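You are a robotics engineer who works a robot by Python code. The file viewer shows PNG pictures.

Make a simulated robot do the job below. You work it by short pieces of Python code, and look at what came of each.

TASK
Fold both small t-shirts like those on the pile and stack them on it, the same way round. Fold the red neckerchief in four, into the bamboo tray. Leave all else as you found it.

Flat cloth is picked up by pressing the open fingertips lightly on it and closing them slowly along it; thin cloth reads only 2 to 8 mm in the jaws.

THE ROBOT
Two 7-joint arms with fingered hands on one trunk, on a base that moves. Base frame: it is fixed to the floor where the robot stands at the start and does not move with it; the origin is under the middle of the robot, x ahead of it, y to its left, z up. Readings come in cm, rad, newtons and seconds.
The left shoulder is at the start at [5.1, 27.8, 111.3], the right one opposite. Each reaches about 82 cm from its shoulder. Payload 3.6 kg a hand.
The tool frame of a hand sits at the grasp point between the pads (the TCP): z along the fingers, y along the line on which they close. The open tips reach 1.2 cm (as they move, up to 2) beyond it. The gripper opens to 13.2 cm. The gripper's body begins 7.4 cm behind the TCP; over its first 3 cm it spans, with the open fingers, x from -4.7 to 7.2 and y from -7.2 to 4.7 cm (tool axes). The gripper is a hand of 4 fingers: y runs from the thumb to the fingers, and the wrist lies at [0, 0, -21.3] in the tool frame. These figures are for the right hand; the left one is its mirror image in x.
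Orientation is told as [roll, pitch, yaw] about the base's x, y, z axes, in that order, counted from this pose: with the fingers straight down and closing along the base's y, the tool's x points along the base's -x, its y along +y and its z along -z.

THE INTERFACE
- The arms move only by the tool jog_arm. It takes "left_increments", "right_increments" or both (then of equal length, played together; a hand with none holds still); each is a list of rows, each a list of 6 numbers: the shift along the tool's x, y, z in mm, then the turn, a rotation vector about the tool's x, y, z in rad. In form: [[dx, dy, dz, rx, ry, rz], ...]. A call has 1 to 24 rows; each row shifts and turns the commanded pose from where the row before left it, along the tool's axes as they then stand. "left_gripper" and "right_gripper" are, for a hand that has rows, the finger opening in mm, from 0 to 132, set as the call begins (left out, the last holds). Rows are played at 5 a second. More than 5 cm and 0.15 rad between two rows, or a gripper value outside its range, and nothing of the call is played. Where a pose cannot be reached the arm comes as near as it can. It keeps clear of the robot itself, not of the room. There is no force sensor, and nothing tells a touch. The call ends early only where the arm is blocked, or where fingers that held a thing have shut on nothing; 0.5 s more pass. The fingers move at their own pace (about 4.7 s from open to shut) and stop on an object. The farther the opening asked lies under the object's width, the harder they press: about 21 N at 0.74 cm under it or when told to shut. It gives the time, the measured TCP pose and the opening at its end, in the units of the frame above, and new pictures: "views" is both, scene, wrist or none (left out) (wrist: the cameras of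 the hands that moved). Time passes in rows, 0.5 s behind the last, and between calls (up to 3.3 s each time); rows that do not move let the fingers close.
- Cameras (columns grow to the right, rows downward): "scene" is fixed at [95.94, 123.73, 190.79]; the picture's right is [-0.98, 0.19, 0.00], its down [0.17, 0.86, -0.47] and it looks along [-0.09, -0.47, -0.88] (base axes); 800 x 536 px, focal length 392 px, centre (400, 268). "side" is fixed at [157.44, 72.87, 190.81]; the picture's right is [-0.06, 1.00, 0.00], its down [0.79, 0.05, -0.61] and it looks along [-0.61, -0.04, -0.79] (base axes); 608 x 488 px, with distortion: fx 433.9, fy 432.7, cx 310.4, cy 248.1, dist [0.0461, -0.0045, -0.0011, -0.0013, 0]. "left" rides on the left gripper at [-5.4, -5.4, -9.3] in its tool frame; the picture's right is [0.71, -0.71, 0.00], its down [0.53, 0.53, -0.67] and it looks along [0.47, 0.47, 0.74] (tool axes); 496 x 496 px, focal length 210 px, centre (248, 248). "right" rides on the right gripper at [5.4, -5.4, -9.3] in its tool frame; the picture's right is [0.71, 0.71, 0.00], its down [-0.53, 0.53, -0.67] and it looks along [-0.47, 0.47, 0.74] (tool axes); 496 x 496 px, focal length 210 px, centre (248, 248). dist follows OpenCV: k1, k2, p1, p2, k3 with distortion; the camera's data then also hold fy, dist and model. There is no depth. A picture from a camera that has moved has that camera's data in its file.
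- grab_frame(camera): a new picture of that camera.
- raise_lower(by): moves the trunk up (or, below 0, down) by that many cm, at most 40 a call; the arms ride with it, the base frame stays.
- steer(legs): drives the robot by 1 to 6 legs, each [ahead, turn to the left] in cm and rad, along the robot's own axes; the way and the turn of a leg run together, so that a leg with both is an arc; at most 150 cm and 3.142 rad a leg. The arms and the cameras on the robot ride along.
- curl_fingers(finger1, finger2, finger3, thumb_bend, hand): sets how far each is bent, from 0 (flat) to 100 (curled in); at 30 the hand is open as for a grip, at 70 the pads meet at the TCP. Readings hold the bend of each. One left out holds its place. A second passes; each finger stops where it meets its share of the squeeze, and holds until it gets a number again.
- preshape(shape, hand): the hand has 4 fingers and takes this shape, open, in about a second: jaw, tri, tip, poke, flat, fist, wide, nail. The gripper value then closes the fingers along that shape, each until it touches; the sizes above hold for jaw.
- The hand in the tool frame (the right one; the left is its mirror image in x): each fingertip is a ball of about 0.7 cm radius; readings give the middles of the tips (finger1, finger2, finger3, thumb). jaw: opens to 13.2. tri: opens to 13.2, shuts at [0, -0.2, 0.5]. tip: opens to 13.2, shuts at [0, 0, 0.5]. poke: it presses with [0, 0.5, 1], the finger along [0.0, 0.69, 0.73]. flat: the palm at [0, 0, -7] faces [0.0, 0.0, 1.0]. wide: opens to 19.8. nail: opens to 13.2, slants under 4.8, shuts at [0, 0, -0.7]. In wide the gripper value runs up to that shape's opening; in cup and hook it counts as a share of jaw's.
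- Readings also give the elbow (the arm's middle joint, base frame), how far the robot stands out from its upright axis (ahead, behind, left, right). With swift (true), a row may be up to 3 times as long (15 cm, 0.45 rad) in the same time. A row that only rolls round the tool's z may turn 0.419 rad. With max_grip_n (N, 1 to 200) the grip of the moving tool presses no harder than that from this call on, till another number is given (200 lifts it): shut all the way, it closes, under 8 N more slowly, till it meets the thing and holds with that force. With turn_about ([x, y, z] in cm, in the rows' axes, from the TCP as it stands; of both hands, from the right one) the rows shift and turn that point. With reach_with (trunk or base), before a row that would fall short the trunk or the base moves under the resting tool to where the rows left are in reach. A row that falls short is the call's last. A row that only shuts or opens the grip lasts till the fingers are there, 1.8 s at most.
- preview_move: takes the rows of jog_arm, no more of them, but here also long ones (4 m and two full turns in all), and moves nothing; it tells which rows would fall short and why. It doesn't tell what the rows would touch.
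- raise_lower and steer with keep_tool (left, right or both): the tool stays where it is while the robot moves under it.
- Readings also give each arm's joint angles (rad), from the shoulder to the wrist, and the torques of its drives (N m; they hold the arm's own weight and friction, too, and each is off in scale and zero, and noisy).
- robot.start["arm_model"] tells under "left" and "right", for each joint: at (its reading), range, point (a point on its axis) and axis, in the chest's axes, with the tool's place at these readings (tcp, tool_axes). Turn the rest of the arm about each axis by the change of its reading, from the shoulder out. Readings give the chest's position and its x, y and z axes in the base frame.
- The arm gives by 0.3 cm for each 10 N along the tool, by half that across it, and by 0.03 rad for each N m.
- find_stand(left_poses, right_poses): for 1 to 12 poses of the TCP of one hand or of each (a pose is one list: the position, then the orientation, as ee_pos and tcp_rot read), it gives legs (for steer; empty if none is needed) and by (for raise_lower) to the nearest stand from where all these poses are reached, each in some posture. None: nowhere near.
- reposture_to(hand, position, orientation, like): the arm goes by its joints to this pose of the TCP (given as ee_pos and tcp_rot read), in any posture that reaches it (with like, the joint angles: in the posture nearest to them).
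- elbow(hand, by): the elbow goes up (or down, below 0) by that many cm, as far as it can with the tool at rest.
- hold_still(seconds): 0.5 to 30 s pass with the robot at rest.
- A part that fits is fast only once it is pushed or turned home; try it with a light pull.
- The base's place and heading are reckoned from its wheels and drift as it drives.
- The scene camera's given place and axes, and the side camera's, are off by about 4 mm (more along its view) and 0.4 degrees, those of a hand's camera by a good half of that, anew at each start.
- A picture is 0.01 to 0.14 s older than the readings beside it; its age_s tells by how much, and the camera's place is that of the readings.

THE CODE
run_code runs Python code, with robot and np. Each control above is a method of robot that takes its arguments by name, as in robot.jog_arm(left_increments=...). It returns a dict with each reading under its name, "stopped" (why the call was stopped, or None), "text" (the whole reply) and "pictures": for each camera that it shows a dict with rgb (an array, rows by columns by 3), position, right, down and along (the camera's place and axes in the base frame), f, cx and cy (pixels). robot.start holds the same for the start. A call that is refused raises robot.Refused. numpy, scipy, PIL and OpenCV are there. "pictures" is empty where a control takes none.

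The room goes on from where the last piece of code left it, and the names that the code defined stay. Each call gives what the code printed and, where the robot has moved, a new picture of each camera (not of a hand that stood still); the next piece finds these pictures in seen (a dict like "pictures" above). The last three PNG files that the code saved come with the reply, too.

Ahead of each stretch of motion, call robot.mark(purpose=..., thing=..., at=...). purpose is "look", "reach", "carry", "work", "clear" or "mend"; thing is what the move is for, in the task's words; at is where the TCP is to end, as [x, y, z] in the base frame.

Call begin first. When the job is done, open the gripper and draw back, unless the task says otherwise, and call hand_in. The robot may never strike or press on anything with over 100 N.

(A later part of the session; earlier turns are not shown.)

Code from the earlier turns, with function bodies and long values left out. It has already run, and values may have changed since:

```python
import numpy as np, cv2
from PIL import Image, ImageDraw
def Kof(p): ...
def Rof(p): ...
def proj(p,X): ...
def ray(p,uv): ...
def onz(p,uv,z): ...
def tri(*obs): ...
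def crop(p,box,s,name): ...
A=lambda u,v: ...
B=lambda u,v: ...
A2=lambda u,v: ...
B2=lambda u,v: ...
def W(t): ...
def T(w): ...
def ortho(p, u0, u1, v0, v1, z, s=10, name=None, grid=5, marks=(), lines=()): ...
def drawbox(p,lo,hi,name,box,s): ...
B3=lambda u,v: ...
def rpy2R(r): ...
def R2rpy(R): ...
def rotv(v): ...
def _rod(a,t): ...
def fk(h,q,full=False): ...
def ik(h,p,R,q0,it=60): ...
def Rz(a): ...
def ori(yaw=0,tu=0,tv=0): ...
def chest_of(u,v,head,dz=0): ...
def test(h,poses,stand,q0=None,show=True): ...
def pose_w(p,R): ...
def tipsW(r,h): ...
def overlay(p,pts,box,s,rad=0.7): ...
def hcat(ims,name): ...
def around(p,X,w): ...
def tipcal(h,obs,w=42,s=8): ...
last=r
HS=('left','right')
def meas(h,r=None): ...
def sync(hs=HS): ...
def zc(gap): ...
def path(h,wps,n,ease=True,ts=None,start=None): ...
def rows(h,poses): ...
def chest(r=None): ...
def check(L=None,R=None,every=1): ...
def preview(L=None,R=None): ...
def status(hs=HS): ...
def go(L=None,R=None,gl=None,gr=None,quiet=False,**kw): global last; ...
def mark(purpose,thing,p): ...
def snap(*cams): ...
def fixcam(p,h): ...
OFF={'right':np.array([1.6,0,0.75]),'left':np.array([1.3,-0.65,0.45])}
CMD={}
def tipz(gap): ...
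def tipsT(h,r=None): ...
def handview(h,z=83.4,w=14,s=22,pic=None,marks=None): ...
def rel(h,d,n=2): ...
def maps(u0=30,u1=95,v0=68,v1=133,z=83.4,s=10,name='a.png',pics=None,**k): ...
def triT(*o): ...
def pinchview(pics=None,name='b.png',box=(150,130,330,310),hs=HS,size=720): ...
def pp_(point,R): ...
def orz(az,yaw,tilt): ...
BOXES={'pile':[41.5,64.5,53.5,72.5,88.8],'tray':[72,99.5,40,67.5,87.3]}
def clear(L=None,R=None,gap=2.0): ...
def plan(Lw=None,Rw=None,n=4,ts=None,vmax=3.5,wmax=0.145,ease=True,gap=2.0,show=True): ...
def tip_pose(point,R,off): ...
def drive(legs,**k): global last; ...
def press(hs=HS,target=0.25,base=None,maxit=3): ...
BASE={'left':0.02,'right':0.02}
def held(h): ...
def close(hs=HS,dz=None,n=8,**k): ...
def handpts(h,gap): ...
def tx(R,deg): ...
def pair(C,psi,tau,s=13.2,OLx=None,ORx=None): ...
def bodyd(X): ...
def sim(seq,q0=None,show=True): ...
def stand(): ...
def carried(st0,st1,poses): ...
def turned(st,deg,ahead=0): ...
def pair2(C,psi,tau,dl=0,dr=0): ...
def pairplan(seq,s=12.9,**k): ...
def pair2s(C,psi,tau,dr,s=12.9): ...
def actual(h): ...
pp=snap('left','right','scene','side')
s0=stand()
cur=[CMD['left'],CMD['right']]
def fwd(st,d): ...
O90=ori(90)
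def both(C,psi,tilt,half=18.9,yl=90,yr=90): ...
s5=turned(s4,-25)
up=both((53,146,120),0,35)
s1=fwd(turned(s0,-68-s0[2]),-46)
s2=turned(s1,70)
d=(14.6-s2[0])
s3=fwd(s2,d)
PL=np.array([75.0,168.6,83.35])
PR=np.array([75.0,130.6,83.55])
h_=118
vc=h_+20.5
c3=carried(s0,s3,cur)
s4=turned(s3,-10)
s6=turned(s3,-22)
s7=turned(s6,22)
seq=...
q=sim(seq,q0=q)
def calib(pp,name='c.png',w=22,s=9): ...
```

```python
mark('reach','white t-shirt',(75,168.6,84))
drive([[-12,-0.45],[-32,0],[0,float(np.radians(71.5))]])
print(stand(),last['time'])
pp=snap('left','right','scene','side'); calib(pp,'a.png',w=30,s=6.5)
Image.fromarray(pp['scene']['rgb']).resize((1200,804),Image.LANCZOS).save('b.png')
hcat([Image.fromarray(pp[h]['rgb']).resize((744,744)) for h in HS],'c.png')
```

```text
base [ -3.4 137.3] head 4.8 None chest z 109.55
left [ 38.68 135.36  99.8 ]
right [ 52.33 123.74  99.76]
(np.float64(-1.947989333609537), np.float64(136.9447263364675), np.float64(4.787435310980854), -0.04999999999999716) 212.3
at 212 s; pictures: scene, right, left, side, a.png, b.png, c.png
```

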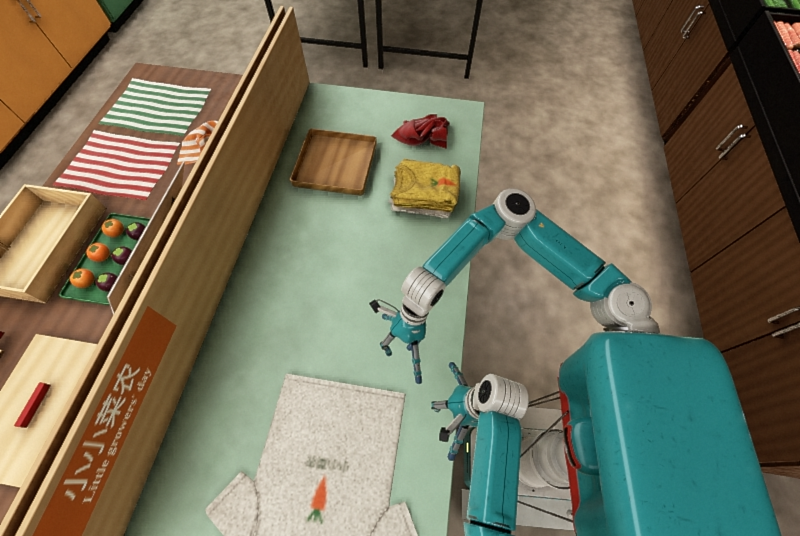

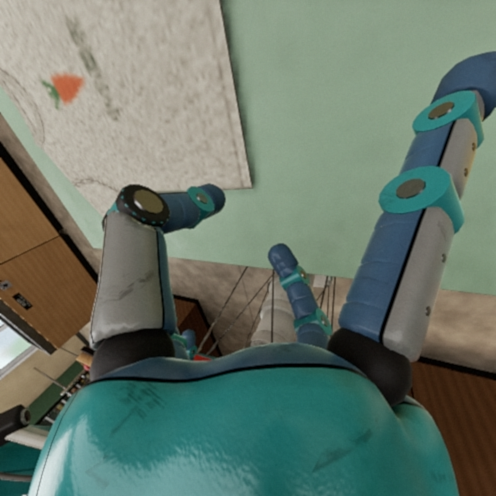

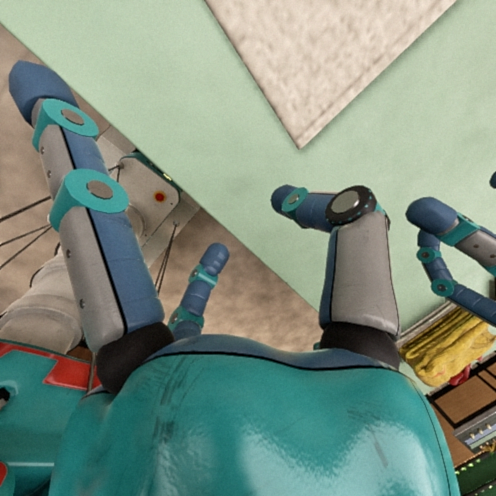

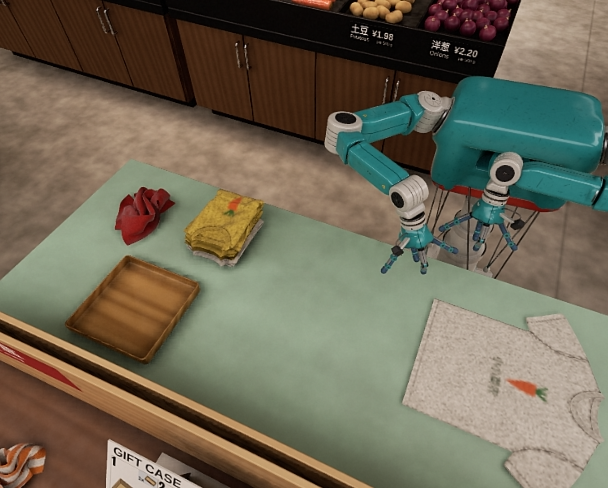

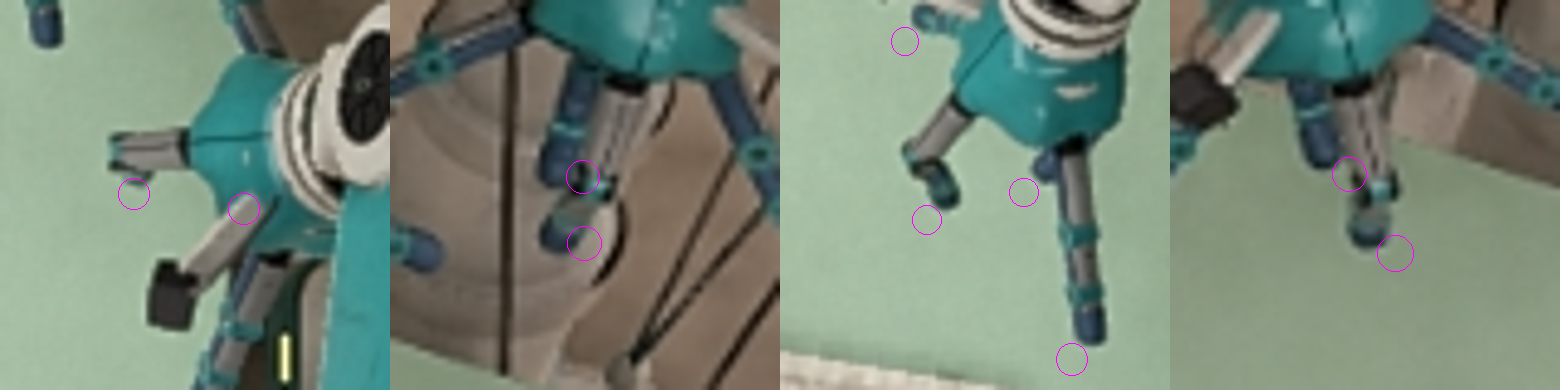

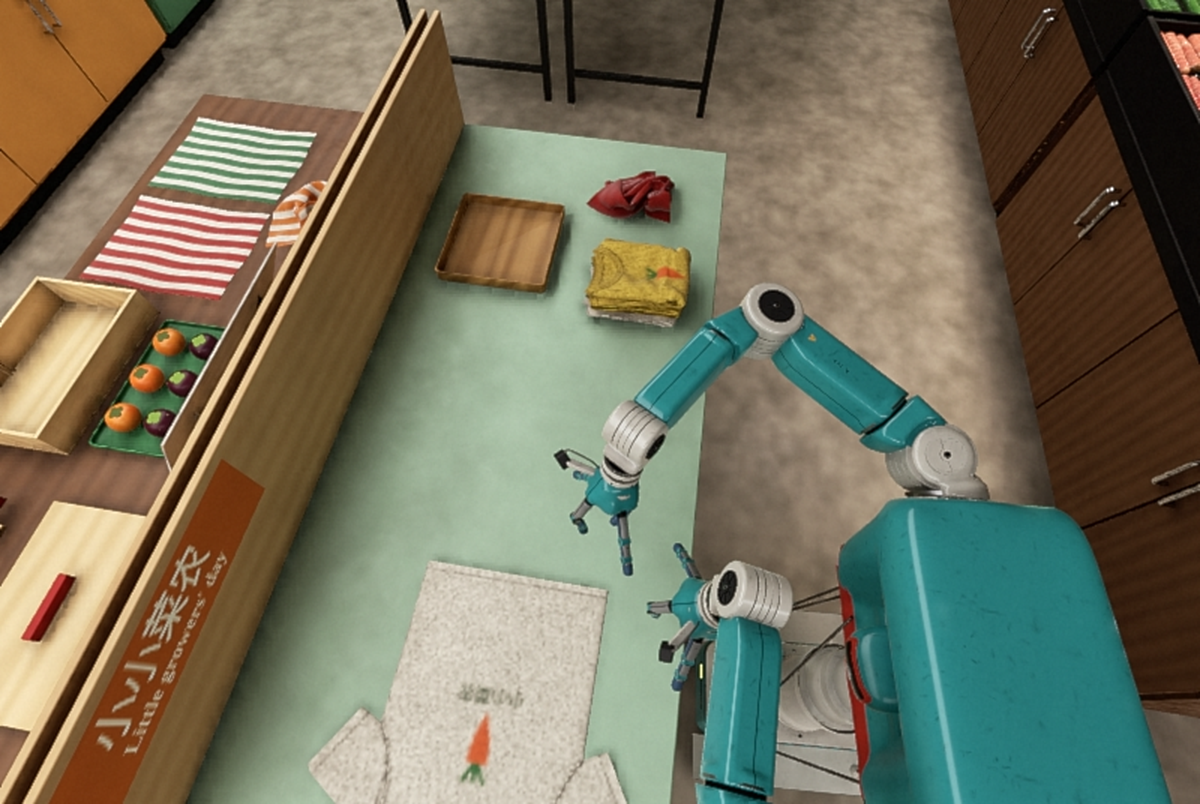

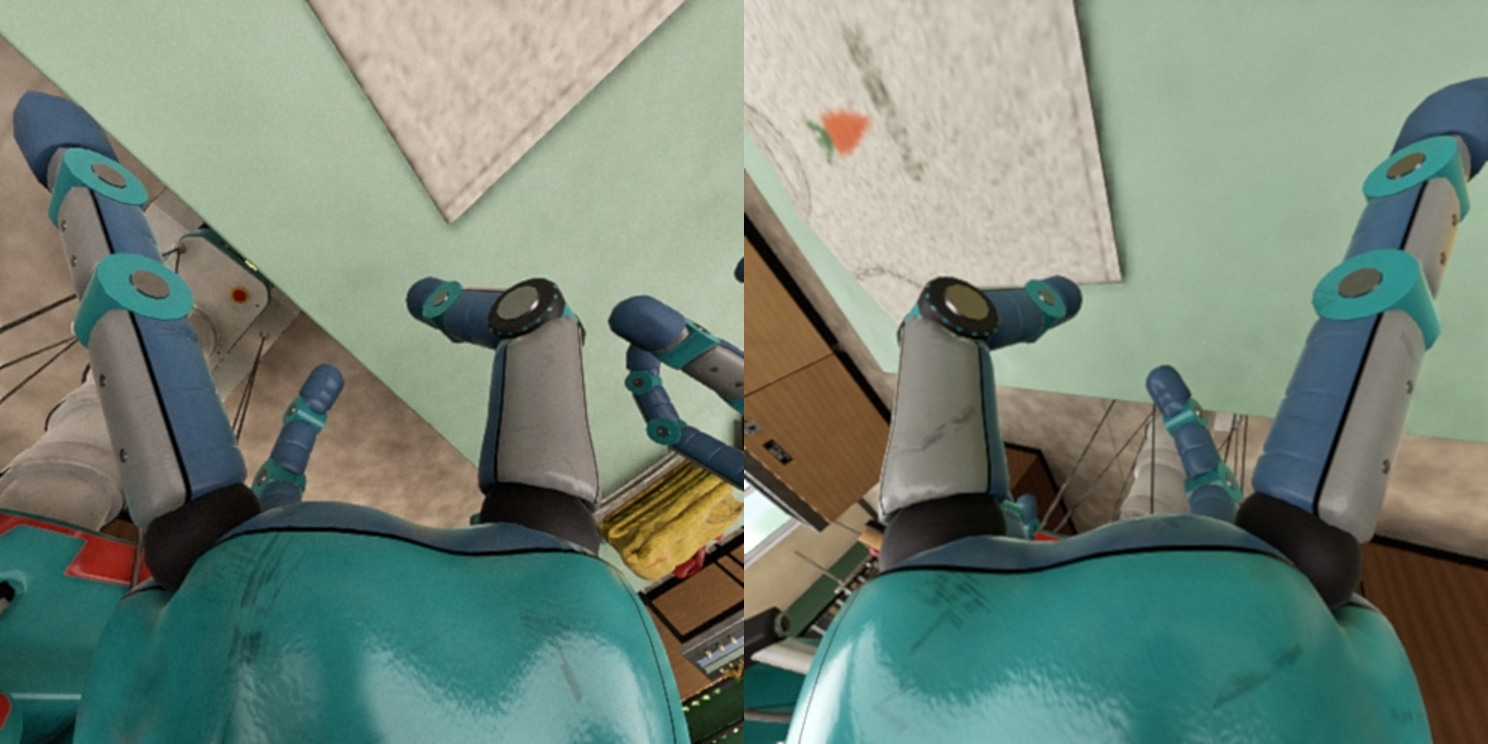

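```python
hcat([ortho(fixcam(pp[h],h),28,72,108,165,83.1,13) for h in HS],'a.png')
for h in HS: print(h,tipsT(h).round(2))
P=pp
print(T(onz(fixcam(P['left'],'left'),(451/1.5,223/1.5),83.3)), T(onz(fixcam(P['right'],'right'),((1122-744)/1.5,282/1.5),83.3)))
for uv in [(20,50),(150,172),(300,310),(470,462)]: print('edge L',T(onz(fixcam(P['left'],'left'),np.array(uv)/1.5,82.9)).round(2))
for uv in [(900,378),(1100,398),(1270,416),(1480,441)]: print('edge R',T(onz(fixcam(P['right'],'right'),(np.array(uv)-[744,0])/1.5,82.9)).round(2))
```

```text
left [[ 37.51 144.75 100.39]
 [ 36.25 135.15  98.45]
 [ 39.28 125.71 100.87]
 [ 41.37 135.58 100.26]]
right [[ 57.49 115.84  98.55]
 [ 50.29 122.59  98.36]
 [ 46.87 131.06 102.57]
 [ 54.65 125.19 100.14]]
[ 49.14557815 130.77905387  83.3       ] [ 49.80772826 130.64303825  83.3       ]
edge L [ 35.05 154.92  82.9 ]
edge L [ 34.89 147.69  82.9 ]
edge L [ 34.78 134.46  82.9 ]
edge L [ 34.96 104.18  82.9 ]
edge R [ 34.67 177.38  82.9 ]
edge R [ 35.39 136.54  82.9 ]
edge R [ 35.59 117.66  82.9 ]
edge R [ 35.46 102.88  82.9 ]
at 212 s; pictures: a.png
```

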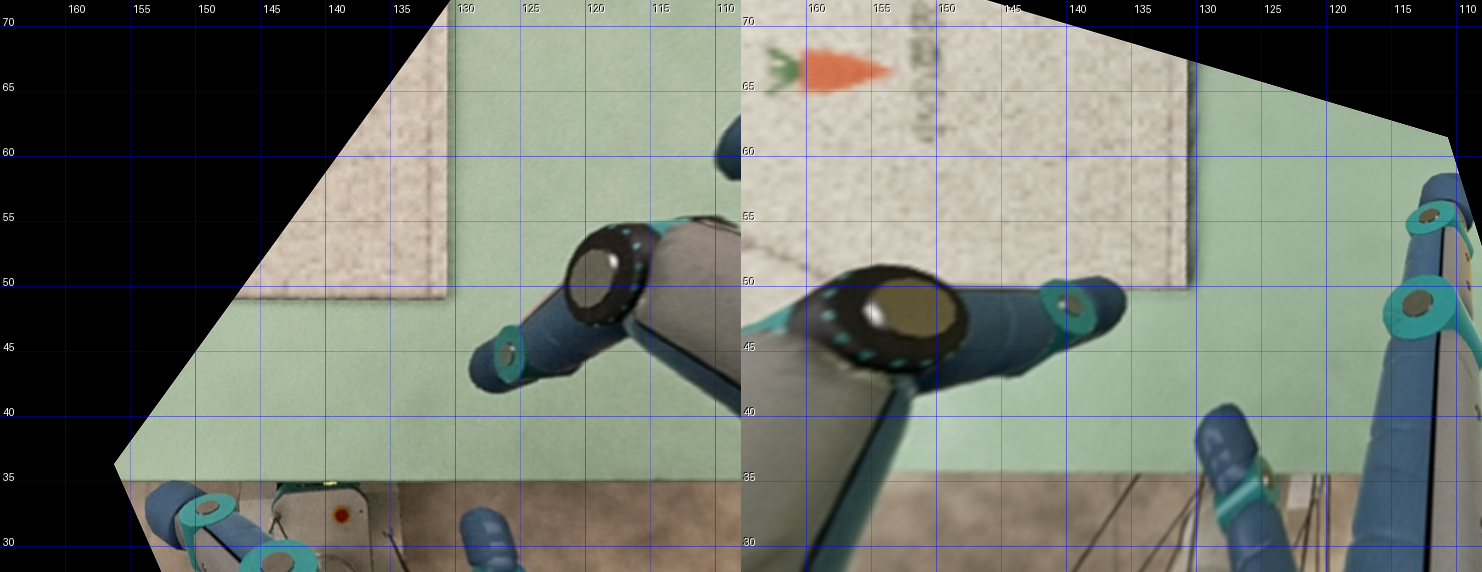

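```python
OFF['left']=np.array([1.35,-2.05,.45]); OFF['right']=np.array([1.05,-1.35,.75]); sync()
s0=stand(); cur=[CMD['left'],CMD['right']]; print(np.round(s0,1))
for d in (16.3,17,17.6):
    s3=fwd(s0,d); c3=carried(s0,s3,cur); print(np.round(s3,1))
    sim([(s3,*c3),(s3,pp_(PL+[-5,0,8],ori(90,10)),pp_(PR+[-5,0,8],ori(90,10))),(s3,pp_(PL,O90),pp_(PR,O90))])
calib(pp,'a.png',w=30,s=6.5)
```

```text
[ -2.2 135.6   4.8  -0. ]
[ 14.  136.9   4.8  -0. ]
[ 14. 137.   5.  -0.] l e0.0 body17.0 [ 1.5  1.  -1.3  1.4 -1.6  1.4  0.7] | r e0.0 body21.5 [ 1.7  0.7 -1.5  1.4  1.6 -1.4 -2. ] arms 13.0
[ 14. 137.   5.  -0.] l e0.0 body21.8 [ 1.5  0.6 -1.4  0.7 -1.5  1.4  0.3] | r e0.0 body19.2 [ 1.6  0.4 -1.5  0.8  1.7 -1.4 -2.4] arms 27.0
[ 14.7 137.    4.8  -0. ]
[ 15. 137.   5.  -0.] l e0.0 body16.9 [ 1.5  1.  -1.3  1.5 -1.6  1.4  0.7] | r e0.0 body21.7 [ 1.7  0.7 -1.5  1.5  1.6 -1.4 -1.9] arms 13.0
[ 15. 137.   5.  -0.] l e0.0 body22.4 [ 1.5  0.6 -1.4  0.8 -1.5  1.4  0.3] | r e0.0 body19.6 [ 1.6  0.4 -1.5  0.9  1.7 -1.4 -2.3] arms 27.0
[ 15.3 137.    4.8  -0. ]
[ 15. 137.   5.  -0.] l e0.0 body16.8 [ 1.5  1.  -1.3  1.5 -1.6  1.4  0.7] | r e0.0 body21.7 [ 1.7  0.7 -1.5  1.5  1.6 -1.4 -1.9] arms 13.0
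[ 15. 137.   5.  -0.] l e0.0 body22.7 [ 1.5  0.7 -1.4  0.8 -1.5  1.4  0.4] | r e0.0 body19.8 [ 1.6  0.4 -1.5  0.9  1.7 -1.4 -2.3] arms 27.0
at 212 s; pictures: a.png
```

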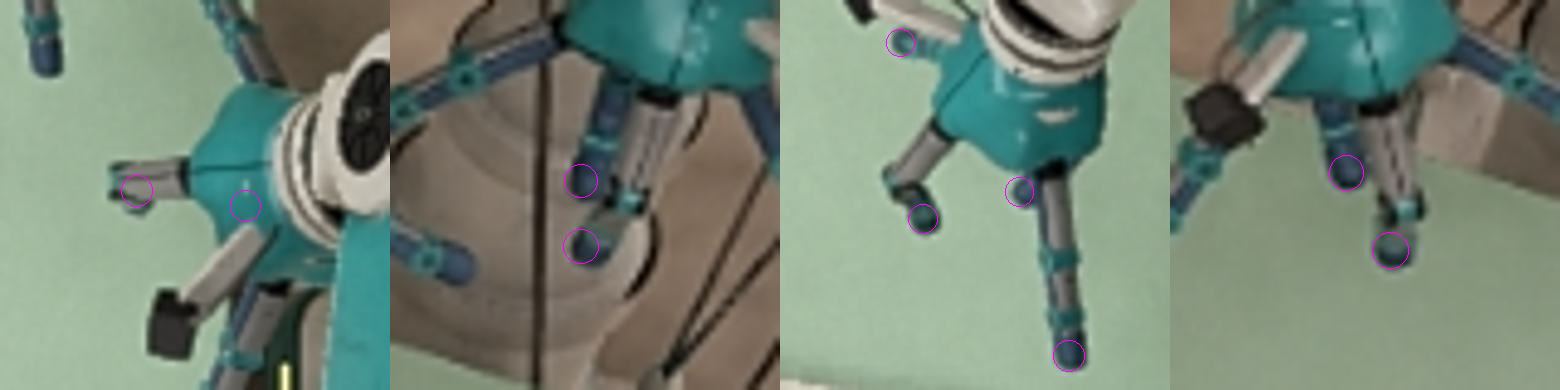

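```python
mark('reach','white t-shirt',(75,168.6,86))
drive([[16.7,0]]); print(np.round(stand(),1))
L,R=plan([pp_(PL+[-3,-3,8],ori(90,6)),pp_(PL+[0,0,2.6],O90)],[pp_(PR+[-1.5,-1,8],ori(90,4)),pp_(PR+[0,0,2.6],O90)],gap=3.7)
t=preview(L,R)
```

```text
base [ 13.3 138.9] head 4.6 None chest z 109.58
left [ 55.38 135.5   99.81]
right [ 68.4  123.87  99.79]
[ 14.5 137.2   4.6  -0. ]
rows 16
left ik err max 0.01 qmin [ 1.48  0.43 -1.36  0.76 -1.63  1.44  0.34] qmax [ 1.86  0.87 -1.3   1.78 -1.5   1.55  1.7 ] step 3.3 cm 0.035 rad
right ik err max 0.00 qmin [ 1.57  0.41 -1.47  0.83  1.69 -1.44 -2.65] qmax [ 1.67  1.05 -1.24  1.67  1.77 -1.24 -2.2 ] step 1.4 cm 0.070 rad
left tips>table 2.50  rest>table 2.65 (row 15 pt 6) pile 55.3 tray 62.9
right tips>table 2.45  rest>table 2.60 (row 15 pt 6) pile 44.2 tray 49.1
hands apart 4.6 (np.int64(3), np.int64(4), np.int64(5))
every row is in reach
left fingertips at the last pose, as now bent (base frame): [[131.3, 143.5, 86.9], [125.5, 135.6, 85.5], [124.7, 125.7, 87.1], [130.6, 133.8, 85.6]]
right fingertips at the last pose, as now bent (base frame): [[111.7, 89.4, 86.8], [112.4, 99.2, 85.5], [118.2, 107.2, 86.8], [117.5, 97.4, 85.5]]
at 214 s; pictures: scene, right, left, side
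```

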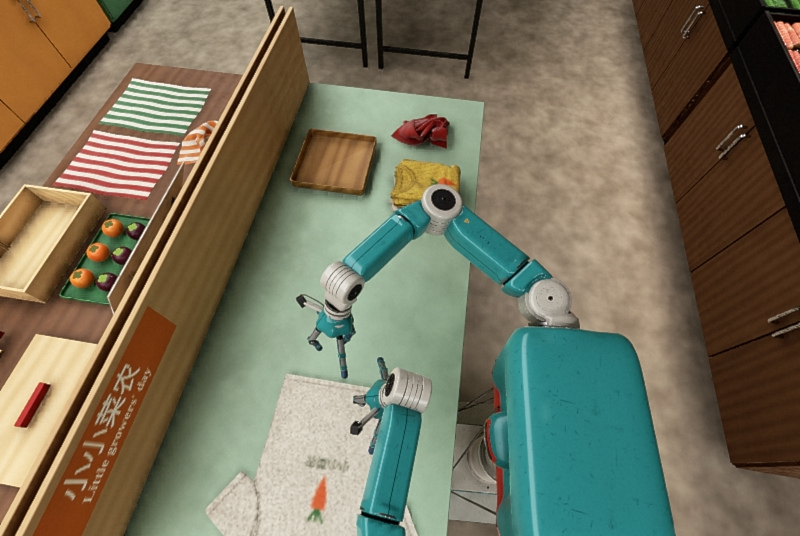

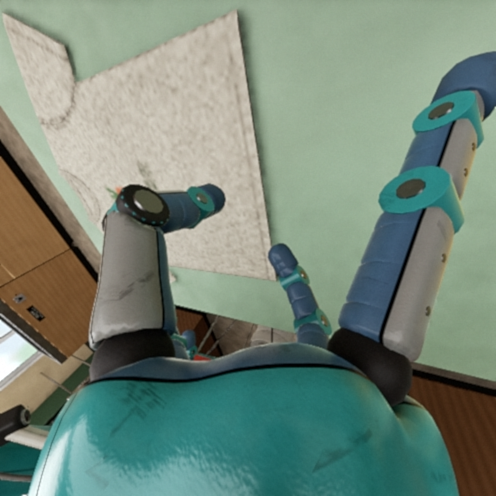

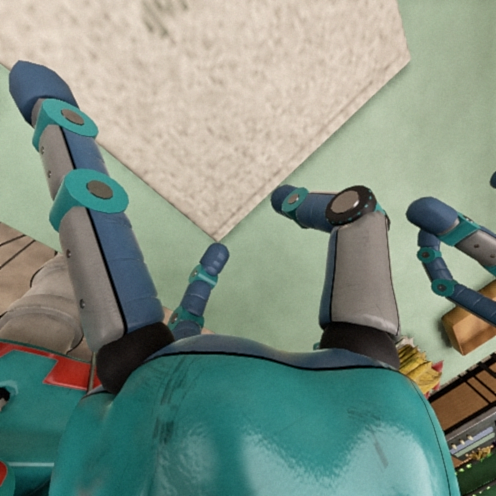

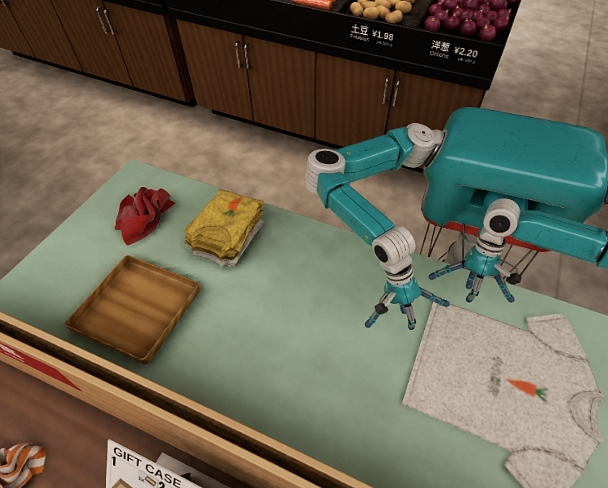

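```python
go(L,R,gl=37,gr=37)
pp=snap('left','right','scene','side')
hcat([handview(h,83.3,14,24,pp[h]) for h in HS],'a.png')
for h in HS: print(h,tipsT(h).round(2))
print(BASE)
```

```text
left at [ 74.97 168.59  86.49] err [-0.03 -0.01 -0.01] rot [-0.006  0.002 -0.002] gap 3.6 tips [0.01 2.45 0.44] [ 0.   -2.56  0.52] tq [13.01, 3.88, 4.36, 0.47]
right at [ 74.98 130.57  86.68] err [-0.02 -0.03 -0.02] rot [-0.002 -0.003 -0.   ] gap 3.53 tips [0.03 2.44 0.51] [ 0.02 -2.5   0.62] tq [17.64, 3.84, 4.08, -2.1]
left [[ 75.04 178.15  87.33]
 [ 72.52 168.58  86.05]
 [ 74.97 159.32  87.35]
 [ 77.53 168.58  85.96]]
right [[ 75.07 121.17  87.45]
 [ 72.55 130.54  86.16]
 [ 74.97 140.06  87.35]
 [ 77.49 130.55  86.07]]
{'left': 0.02, 'right': 0.02}
at 218 s; pictures: scene, right, left, side, a.png
```

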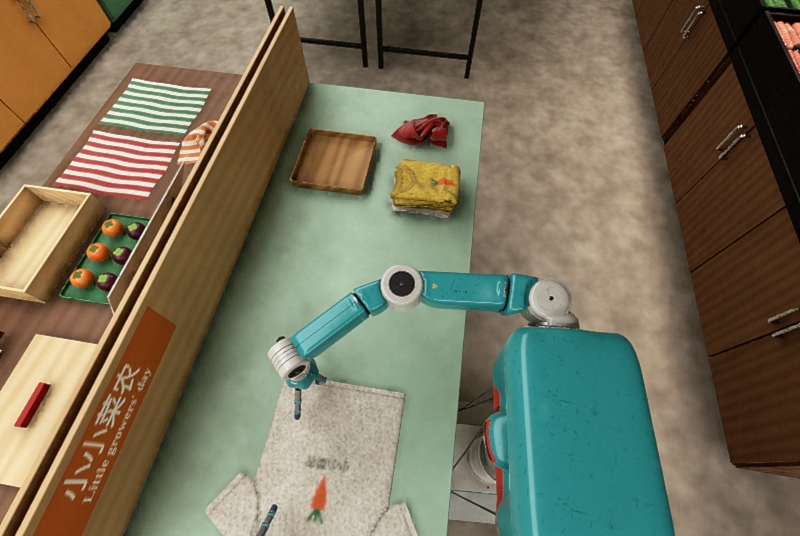

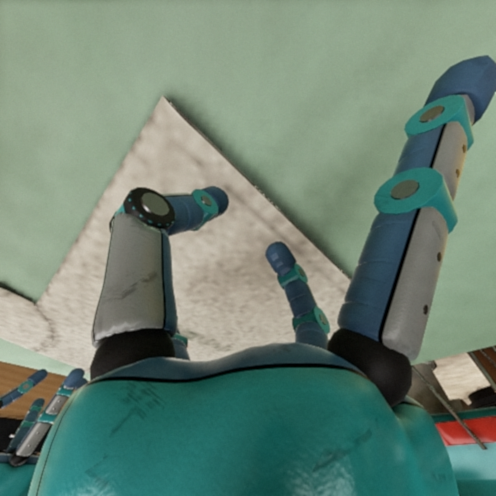

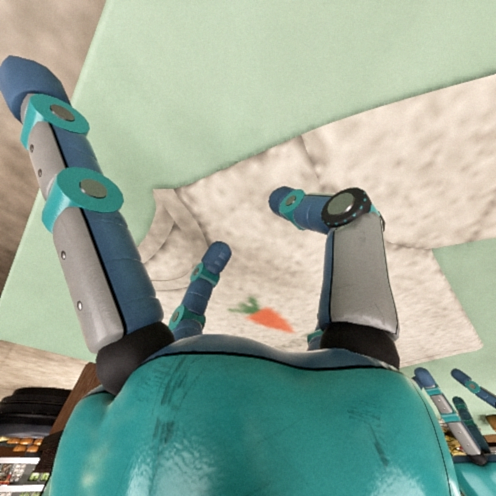

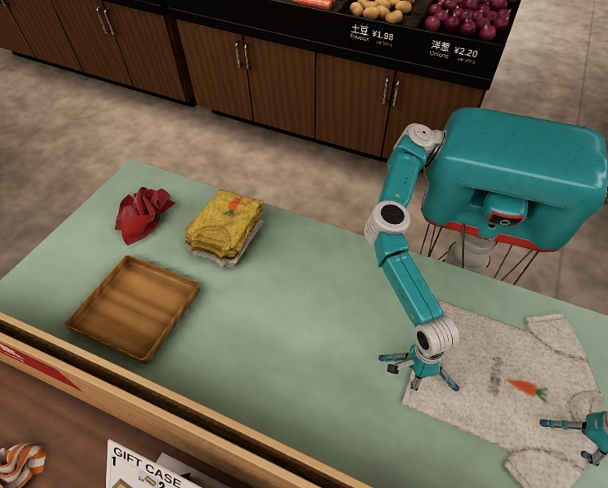

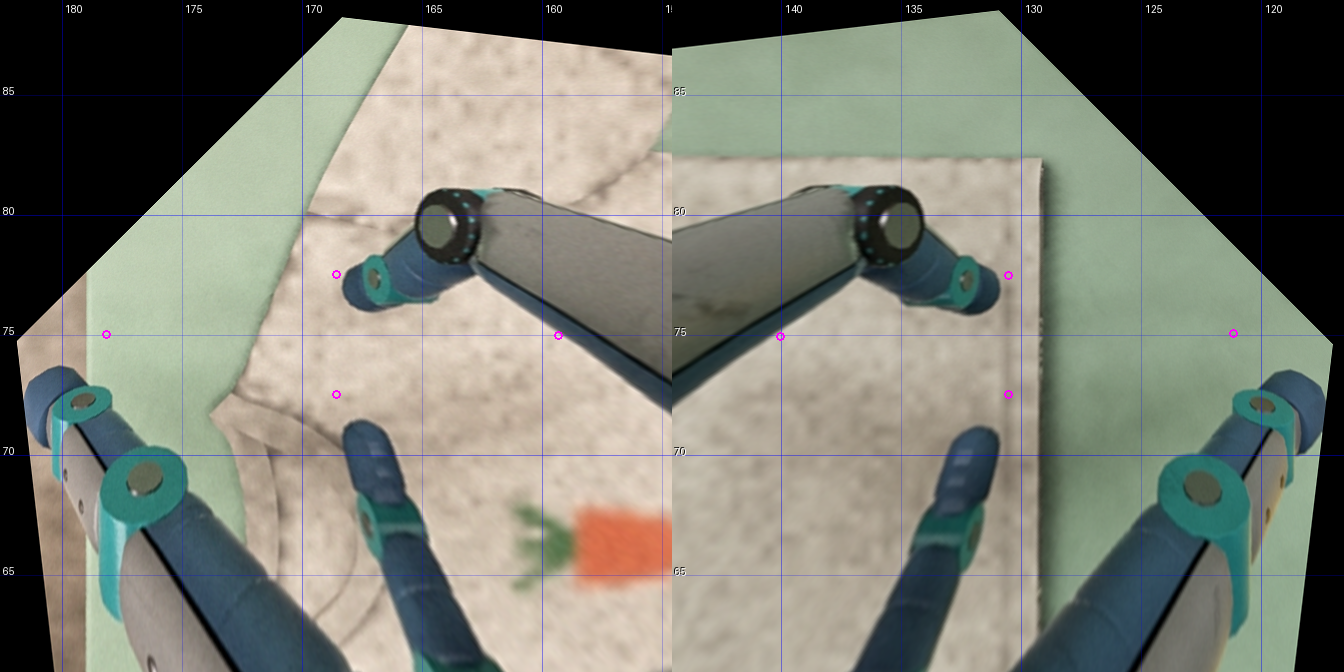

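```python
mark('reach','white t-shirt',(75.6,169.1,83.9))
L,R=plan([pp_((75.6,169.1,84.6),O90),pp_((75.6,169.1,83.35),O90)],[pp_((75.4,130.5,84.8),O90),pp_((75.4,130.5,83.55),O90)],n=4,gap=3.7,show=False)
go(L,R); press()
close()
pp=snap('left','right','scene','side')
pinchview(pp,'a.png',box=(110,100,370,360))
```

```text
left at [ 75.65 169.14  84.27] err [0.05 0.04 0.37] rot [-0.005 -0.005 -0.002] gap 3.67 tips [0.01 2.45 0.44] [ 0.   -2.56  0.52] tq [9.94, 3.15, 2.73, 0.57]
right at [ 75.35 130.52  84.33] err [-0.05  0.02  0.23] rot [-0.    -0.003 -0.   ] gap 3.56 tips [-0.02  2.37  0.5 ] [-0.01 -2.51  0.53] tq [15.21, 3.47, 3.38, -1.73]
give {'left': np.float64(0.35), 'right': np.float64(0.21)}
left at [ 75.68 169.08  84.35] err [ 0.08 -0.02  0.48] rot [-0.005 -0.007 -0.002] gap 0.0 tips [0.03 0.89 0.55] [ 0.   -0.42  0.63] tq [9.16, 2.99, 2.32, 0.53]
right at [ 75.38 130.52  84.37] err [-0.02  0.02  0.3 ] rot [-0.    -0.005 -0.   ] gap 0.0 tips [0.   1.01 0.57] [-0.01 -0.3   0.54] tq [13.58, 2.91, 2.66, -1.48]
tips apart {'left': (np.float64(1.31), np.float64(-0.08)), 'right': (np.float64(1.31), np.float64(0.03))}
at 223 s; pictures: scene, right, left, side, a.png
```

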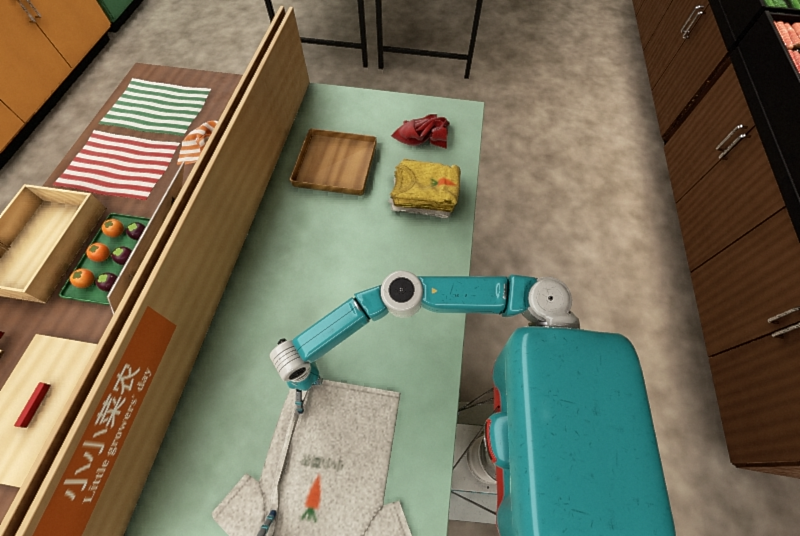

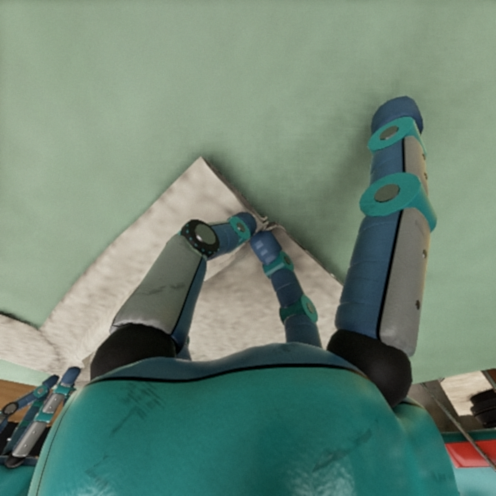

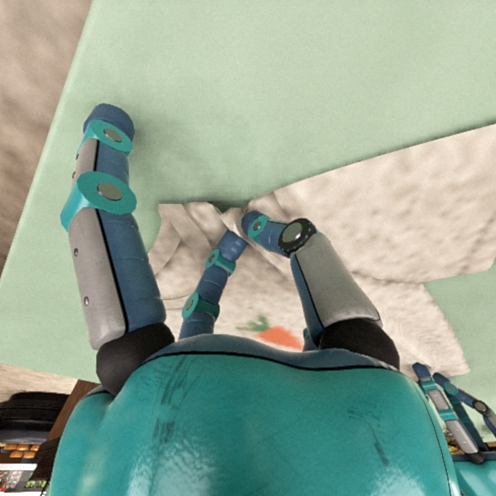

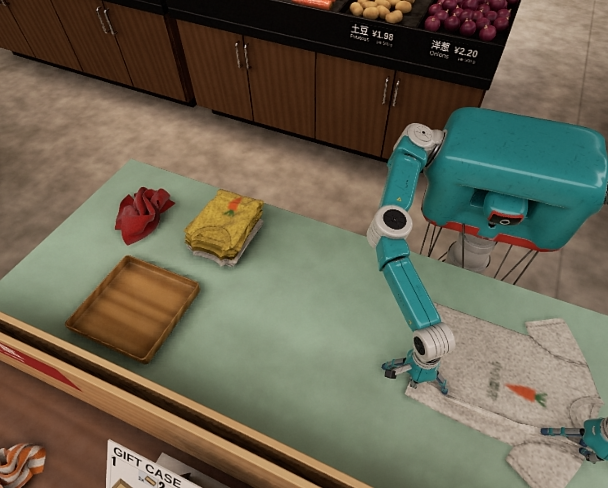

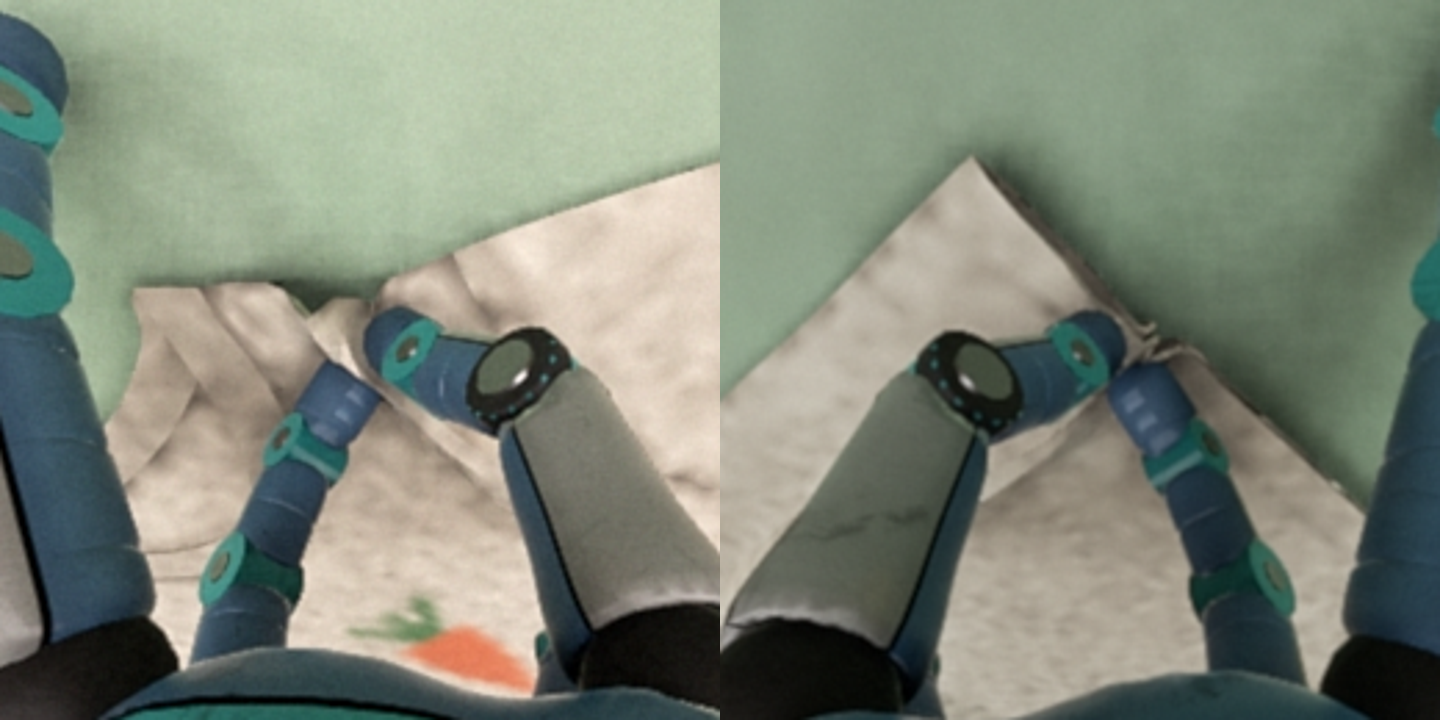

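```python
vc=138.0; HALF=19.25
def bothplan(seq,**k):
    P_=[both(*a,half=HALF) for a in seq]; return plan([p[0] for p in P_],[p[1] for p in P_],**k)
L,R=bothplan([((75.3,149.5,88),0,3),((75.5,146,101),0,20),((81,vc,119.5),0,42)],vmax=3.0)
t=preview(L,R)
if 'every row is in reach' in t['text']:
    mark('work','white t-shirt',L[-1][0])
    go(L,R); print({h:held(h) for h in HS})
    pp=snap('left','right','scene','side')
    hcat([Image.fromarray(pp['scene']['rgb']).crop((130,280,450,536)).resize((800,640),Image.BICUBIC),Image.fromarray(pp['side']['rgb']).crop((330,230,608,488)).resize((690,640),Image.BICUBIC)],'a.png')
```

```text
rows 16
left ik err max 0.01 qmin [ 1.46  0.61 -1.35  0.72 -1.77  1.35  0.31] qmax [ 1.94  0.9  -1.24  1.32 -1.53  1.45  0.75] step 2.9 cm 0.064 rad
right ik err max 0.01 qmin [ 1.57  0.4  -1.46  0.82  1.42 -1.41 -2.35] qmax [ 1.97  0.97 -1.37  1.43  1.67 -1.36 -2.07] step 2.9 cm 0.064 rad
left tips>table 1.36  rest>table 1.54 (row 0 pt 6) pile 81.2 tray 86.1
right tips>table 1.30  rest>table 1.48 (row 0 pt 6) pile 46.1 tray 51.2
hands apart 17.9 (np.int64(3), np.int64(4), np.int64(5))
every row is in reach
left fingertips at the last pose, as now bent (base frame): [[132.2, 129.2, 119.2], [129.1, 122.3, 118.4], [126.4, 114.2, 119.5], [130.0, 121.9, 119.3]]
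right fingertips at the last pose, as now bent (base frame): [[113.6, 77.9, 118.9], [115.7, 85.4, 118.1], [118.9, 92.2, 118.9], [116.7, 85.0, 118.9]]
left at [ 80.66 157.23 119.95] err [ 0.03 -0.02  0.04] rot [-0.004 -0.002 -0.002] gap 0.0 tips [-0.01  0.9   0.48] [ 0.   -0.42  0.63] tq [11.18, 3.49, 5.35, -0.25]
right at [ 80.61 118.81 119.95] err [-0.02  0.06  0.04] rot [-0.002  0.002  0.002] gap 0.0 tips [0.   1.01 0.57] [-0.01 -0.3   0.54] tq [14.05, 3.14, 5.14, -2.45]
{'left': (np.float64(1.32), np.float64(-0.15)), 'right': (np.float64(1.31), np.float64(0.03))}
at 228 s; pictures: scene, right, left, side, a.png
```

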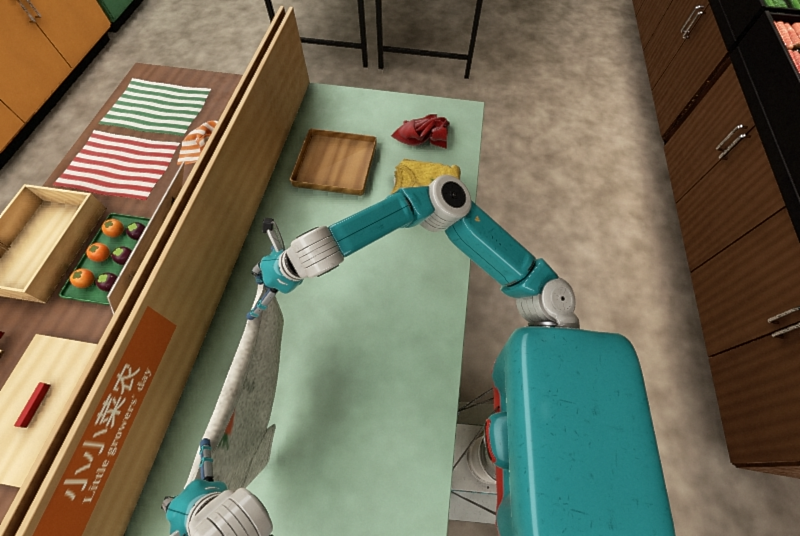

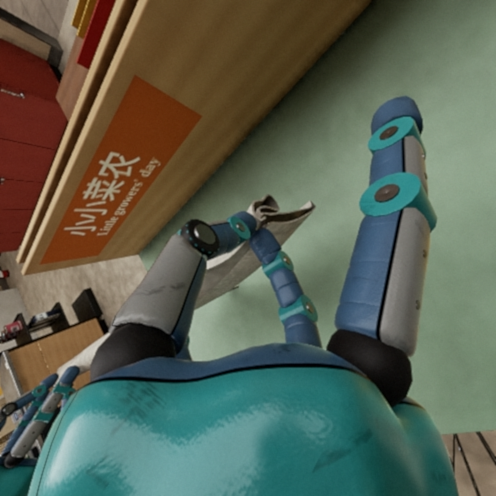

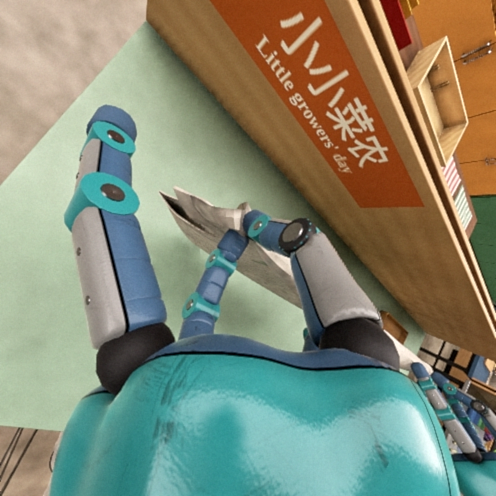

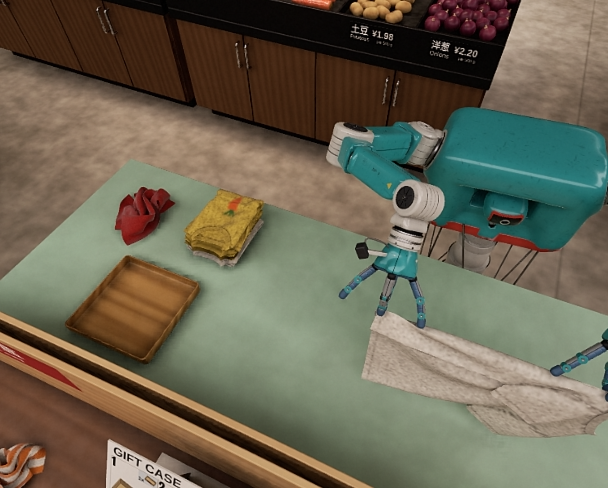

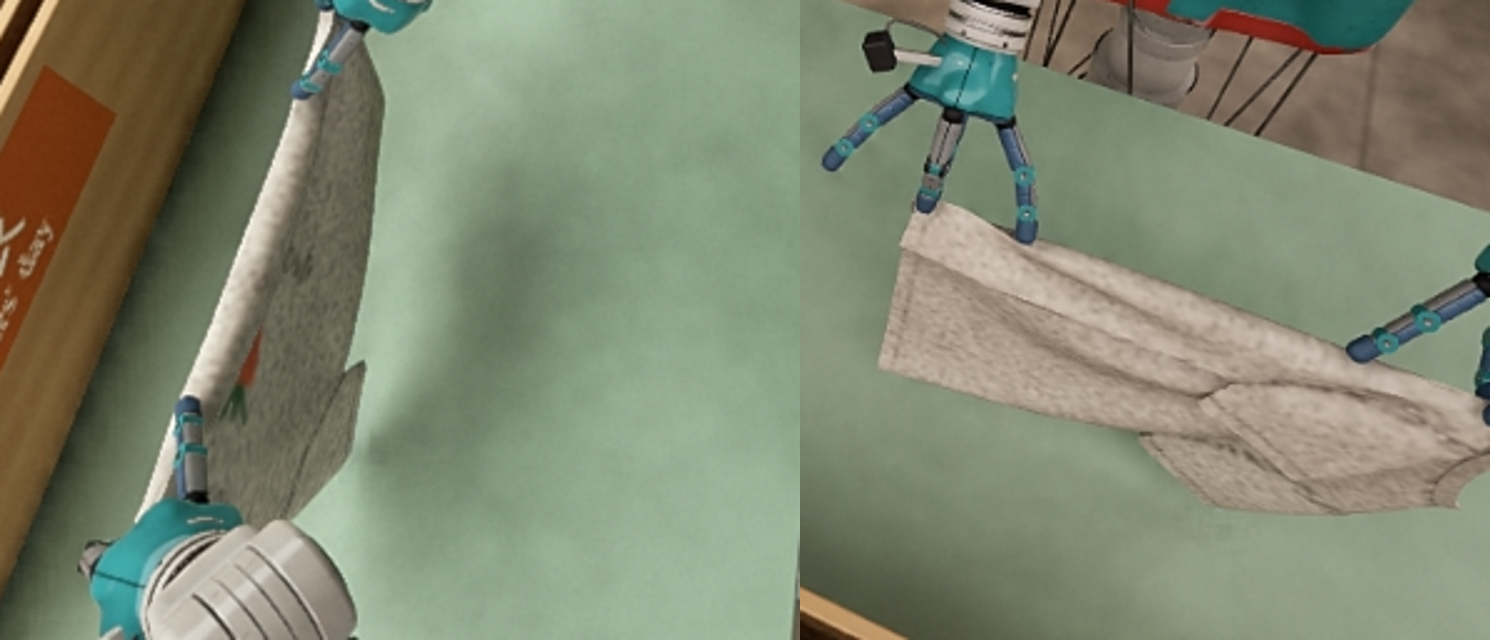

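```python
def onu(p,uv,u):
    o,d=ray(p,uv); o,d=T(o),T(d); return o+d*(u-o[0])/d[0]
def onv(p,uv,v):
    o,d=ray(p,uv); o,d=T(o),T(d); return o+d*(v-o[1])/d[1]
print('tip',onu(pp['side'],(535.6,436.5),81).round(1),'hem corner',onu(pp['side'],(330+80/2.48,230+367/2.48),81).round(1))
L,R=bothplan([((80.3,vc,115),0,38),((67,vc,101.5),0,20),((53.5,vc,88.5),0,3),((48,vc,85.7),0,0),((45.3,vc,84.9),0,0)],vmax=2.8)
t=preview(L,R)
if 'every row is in reach' in t['text']:
    mark('work','white t-shirt',L[-1][0])
    go(L,R); print({h:held(h) for h in HS})
    pp=snap('left','right','scene','side')
    maps(33,88,108,170,83.6,12,'a.png',pp)
    hcat([handview(h,83.8,16,22,pp[h]) for h in HS],'b.png')
```

```text
tip [ 81.  155.8  94. ] hem corner [ 81.  118.4  86.7]
rows 24
left ik err max 0.02 qmin [ 1.39  0.72 -1.4   1.07 -1.78  1.36  0.72] qmax [ 1.92  0.99 -1.23  2.31 -1.61  1.47  1.53] step 2.8 cm 0.043 rad
right ik err max 0.02 qmin [ 1.49  0.98 -1.56  1.33  1.43 -1.4  -2.26] qmax [ 1.96  1.16 -1.37  2.46  1.58 -1.28 -1.43] step 2.8 cm 0.043 rad
left tips>table 1.45  rest>table 1.60 (row 23 pt 6) pile 74.5 tray 80.8
right tips>table 1.20  rest>table 1.35 (row 23 pt 6) pile 36.0 tray 43.4
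hands apart 17.9 (np.int64(1), np.int64(4), np.int64(5))
every row is in reach
left fingertips at the last pose, as now bent (base frame): [[98.9, 141.5, 84.6], [95.4, 134.6, 84.5], [93.3, 126.3, 85.0], [96.6, 134.2, 84.4]]
right fingertips at the last pose, as now bent (base frame): [[80.2, 90.1, 84.4], [82.0, 97.8, 84.2], [85.5, 104.5, 84.3], [83.2, 97.3, 84.1]]
left at [ 45.27 157.23  85.46] err [-0.03 -0.02  0.01] rot [0.    0.    0.002] gap 0.0 tips [-0.03  0.87  0.58] [ 0.   -0.42  0.63] tq [8.47, 2.56, 5.68, 0.58]
right at [ 45.19 118.74  85.46] err [-0.11 -0.01  0.01] rot [-0.004 -0.003 -0.   ] gap 0.0 tips [0.   1.01 0.57] [-0.01 -0.3   0.54] tq [10.06, 1.69, 4.0, -1.19]
{'left': (np.float64(1.29), np.float64(-0.05)), 'right': (np.float64(1.31), np.float64(0.03))}
at 233 s; pictures: scene, right, left, side, a.png, b.png
```

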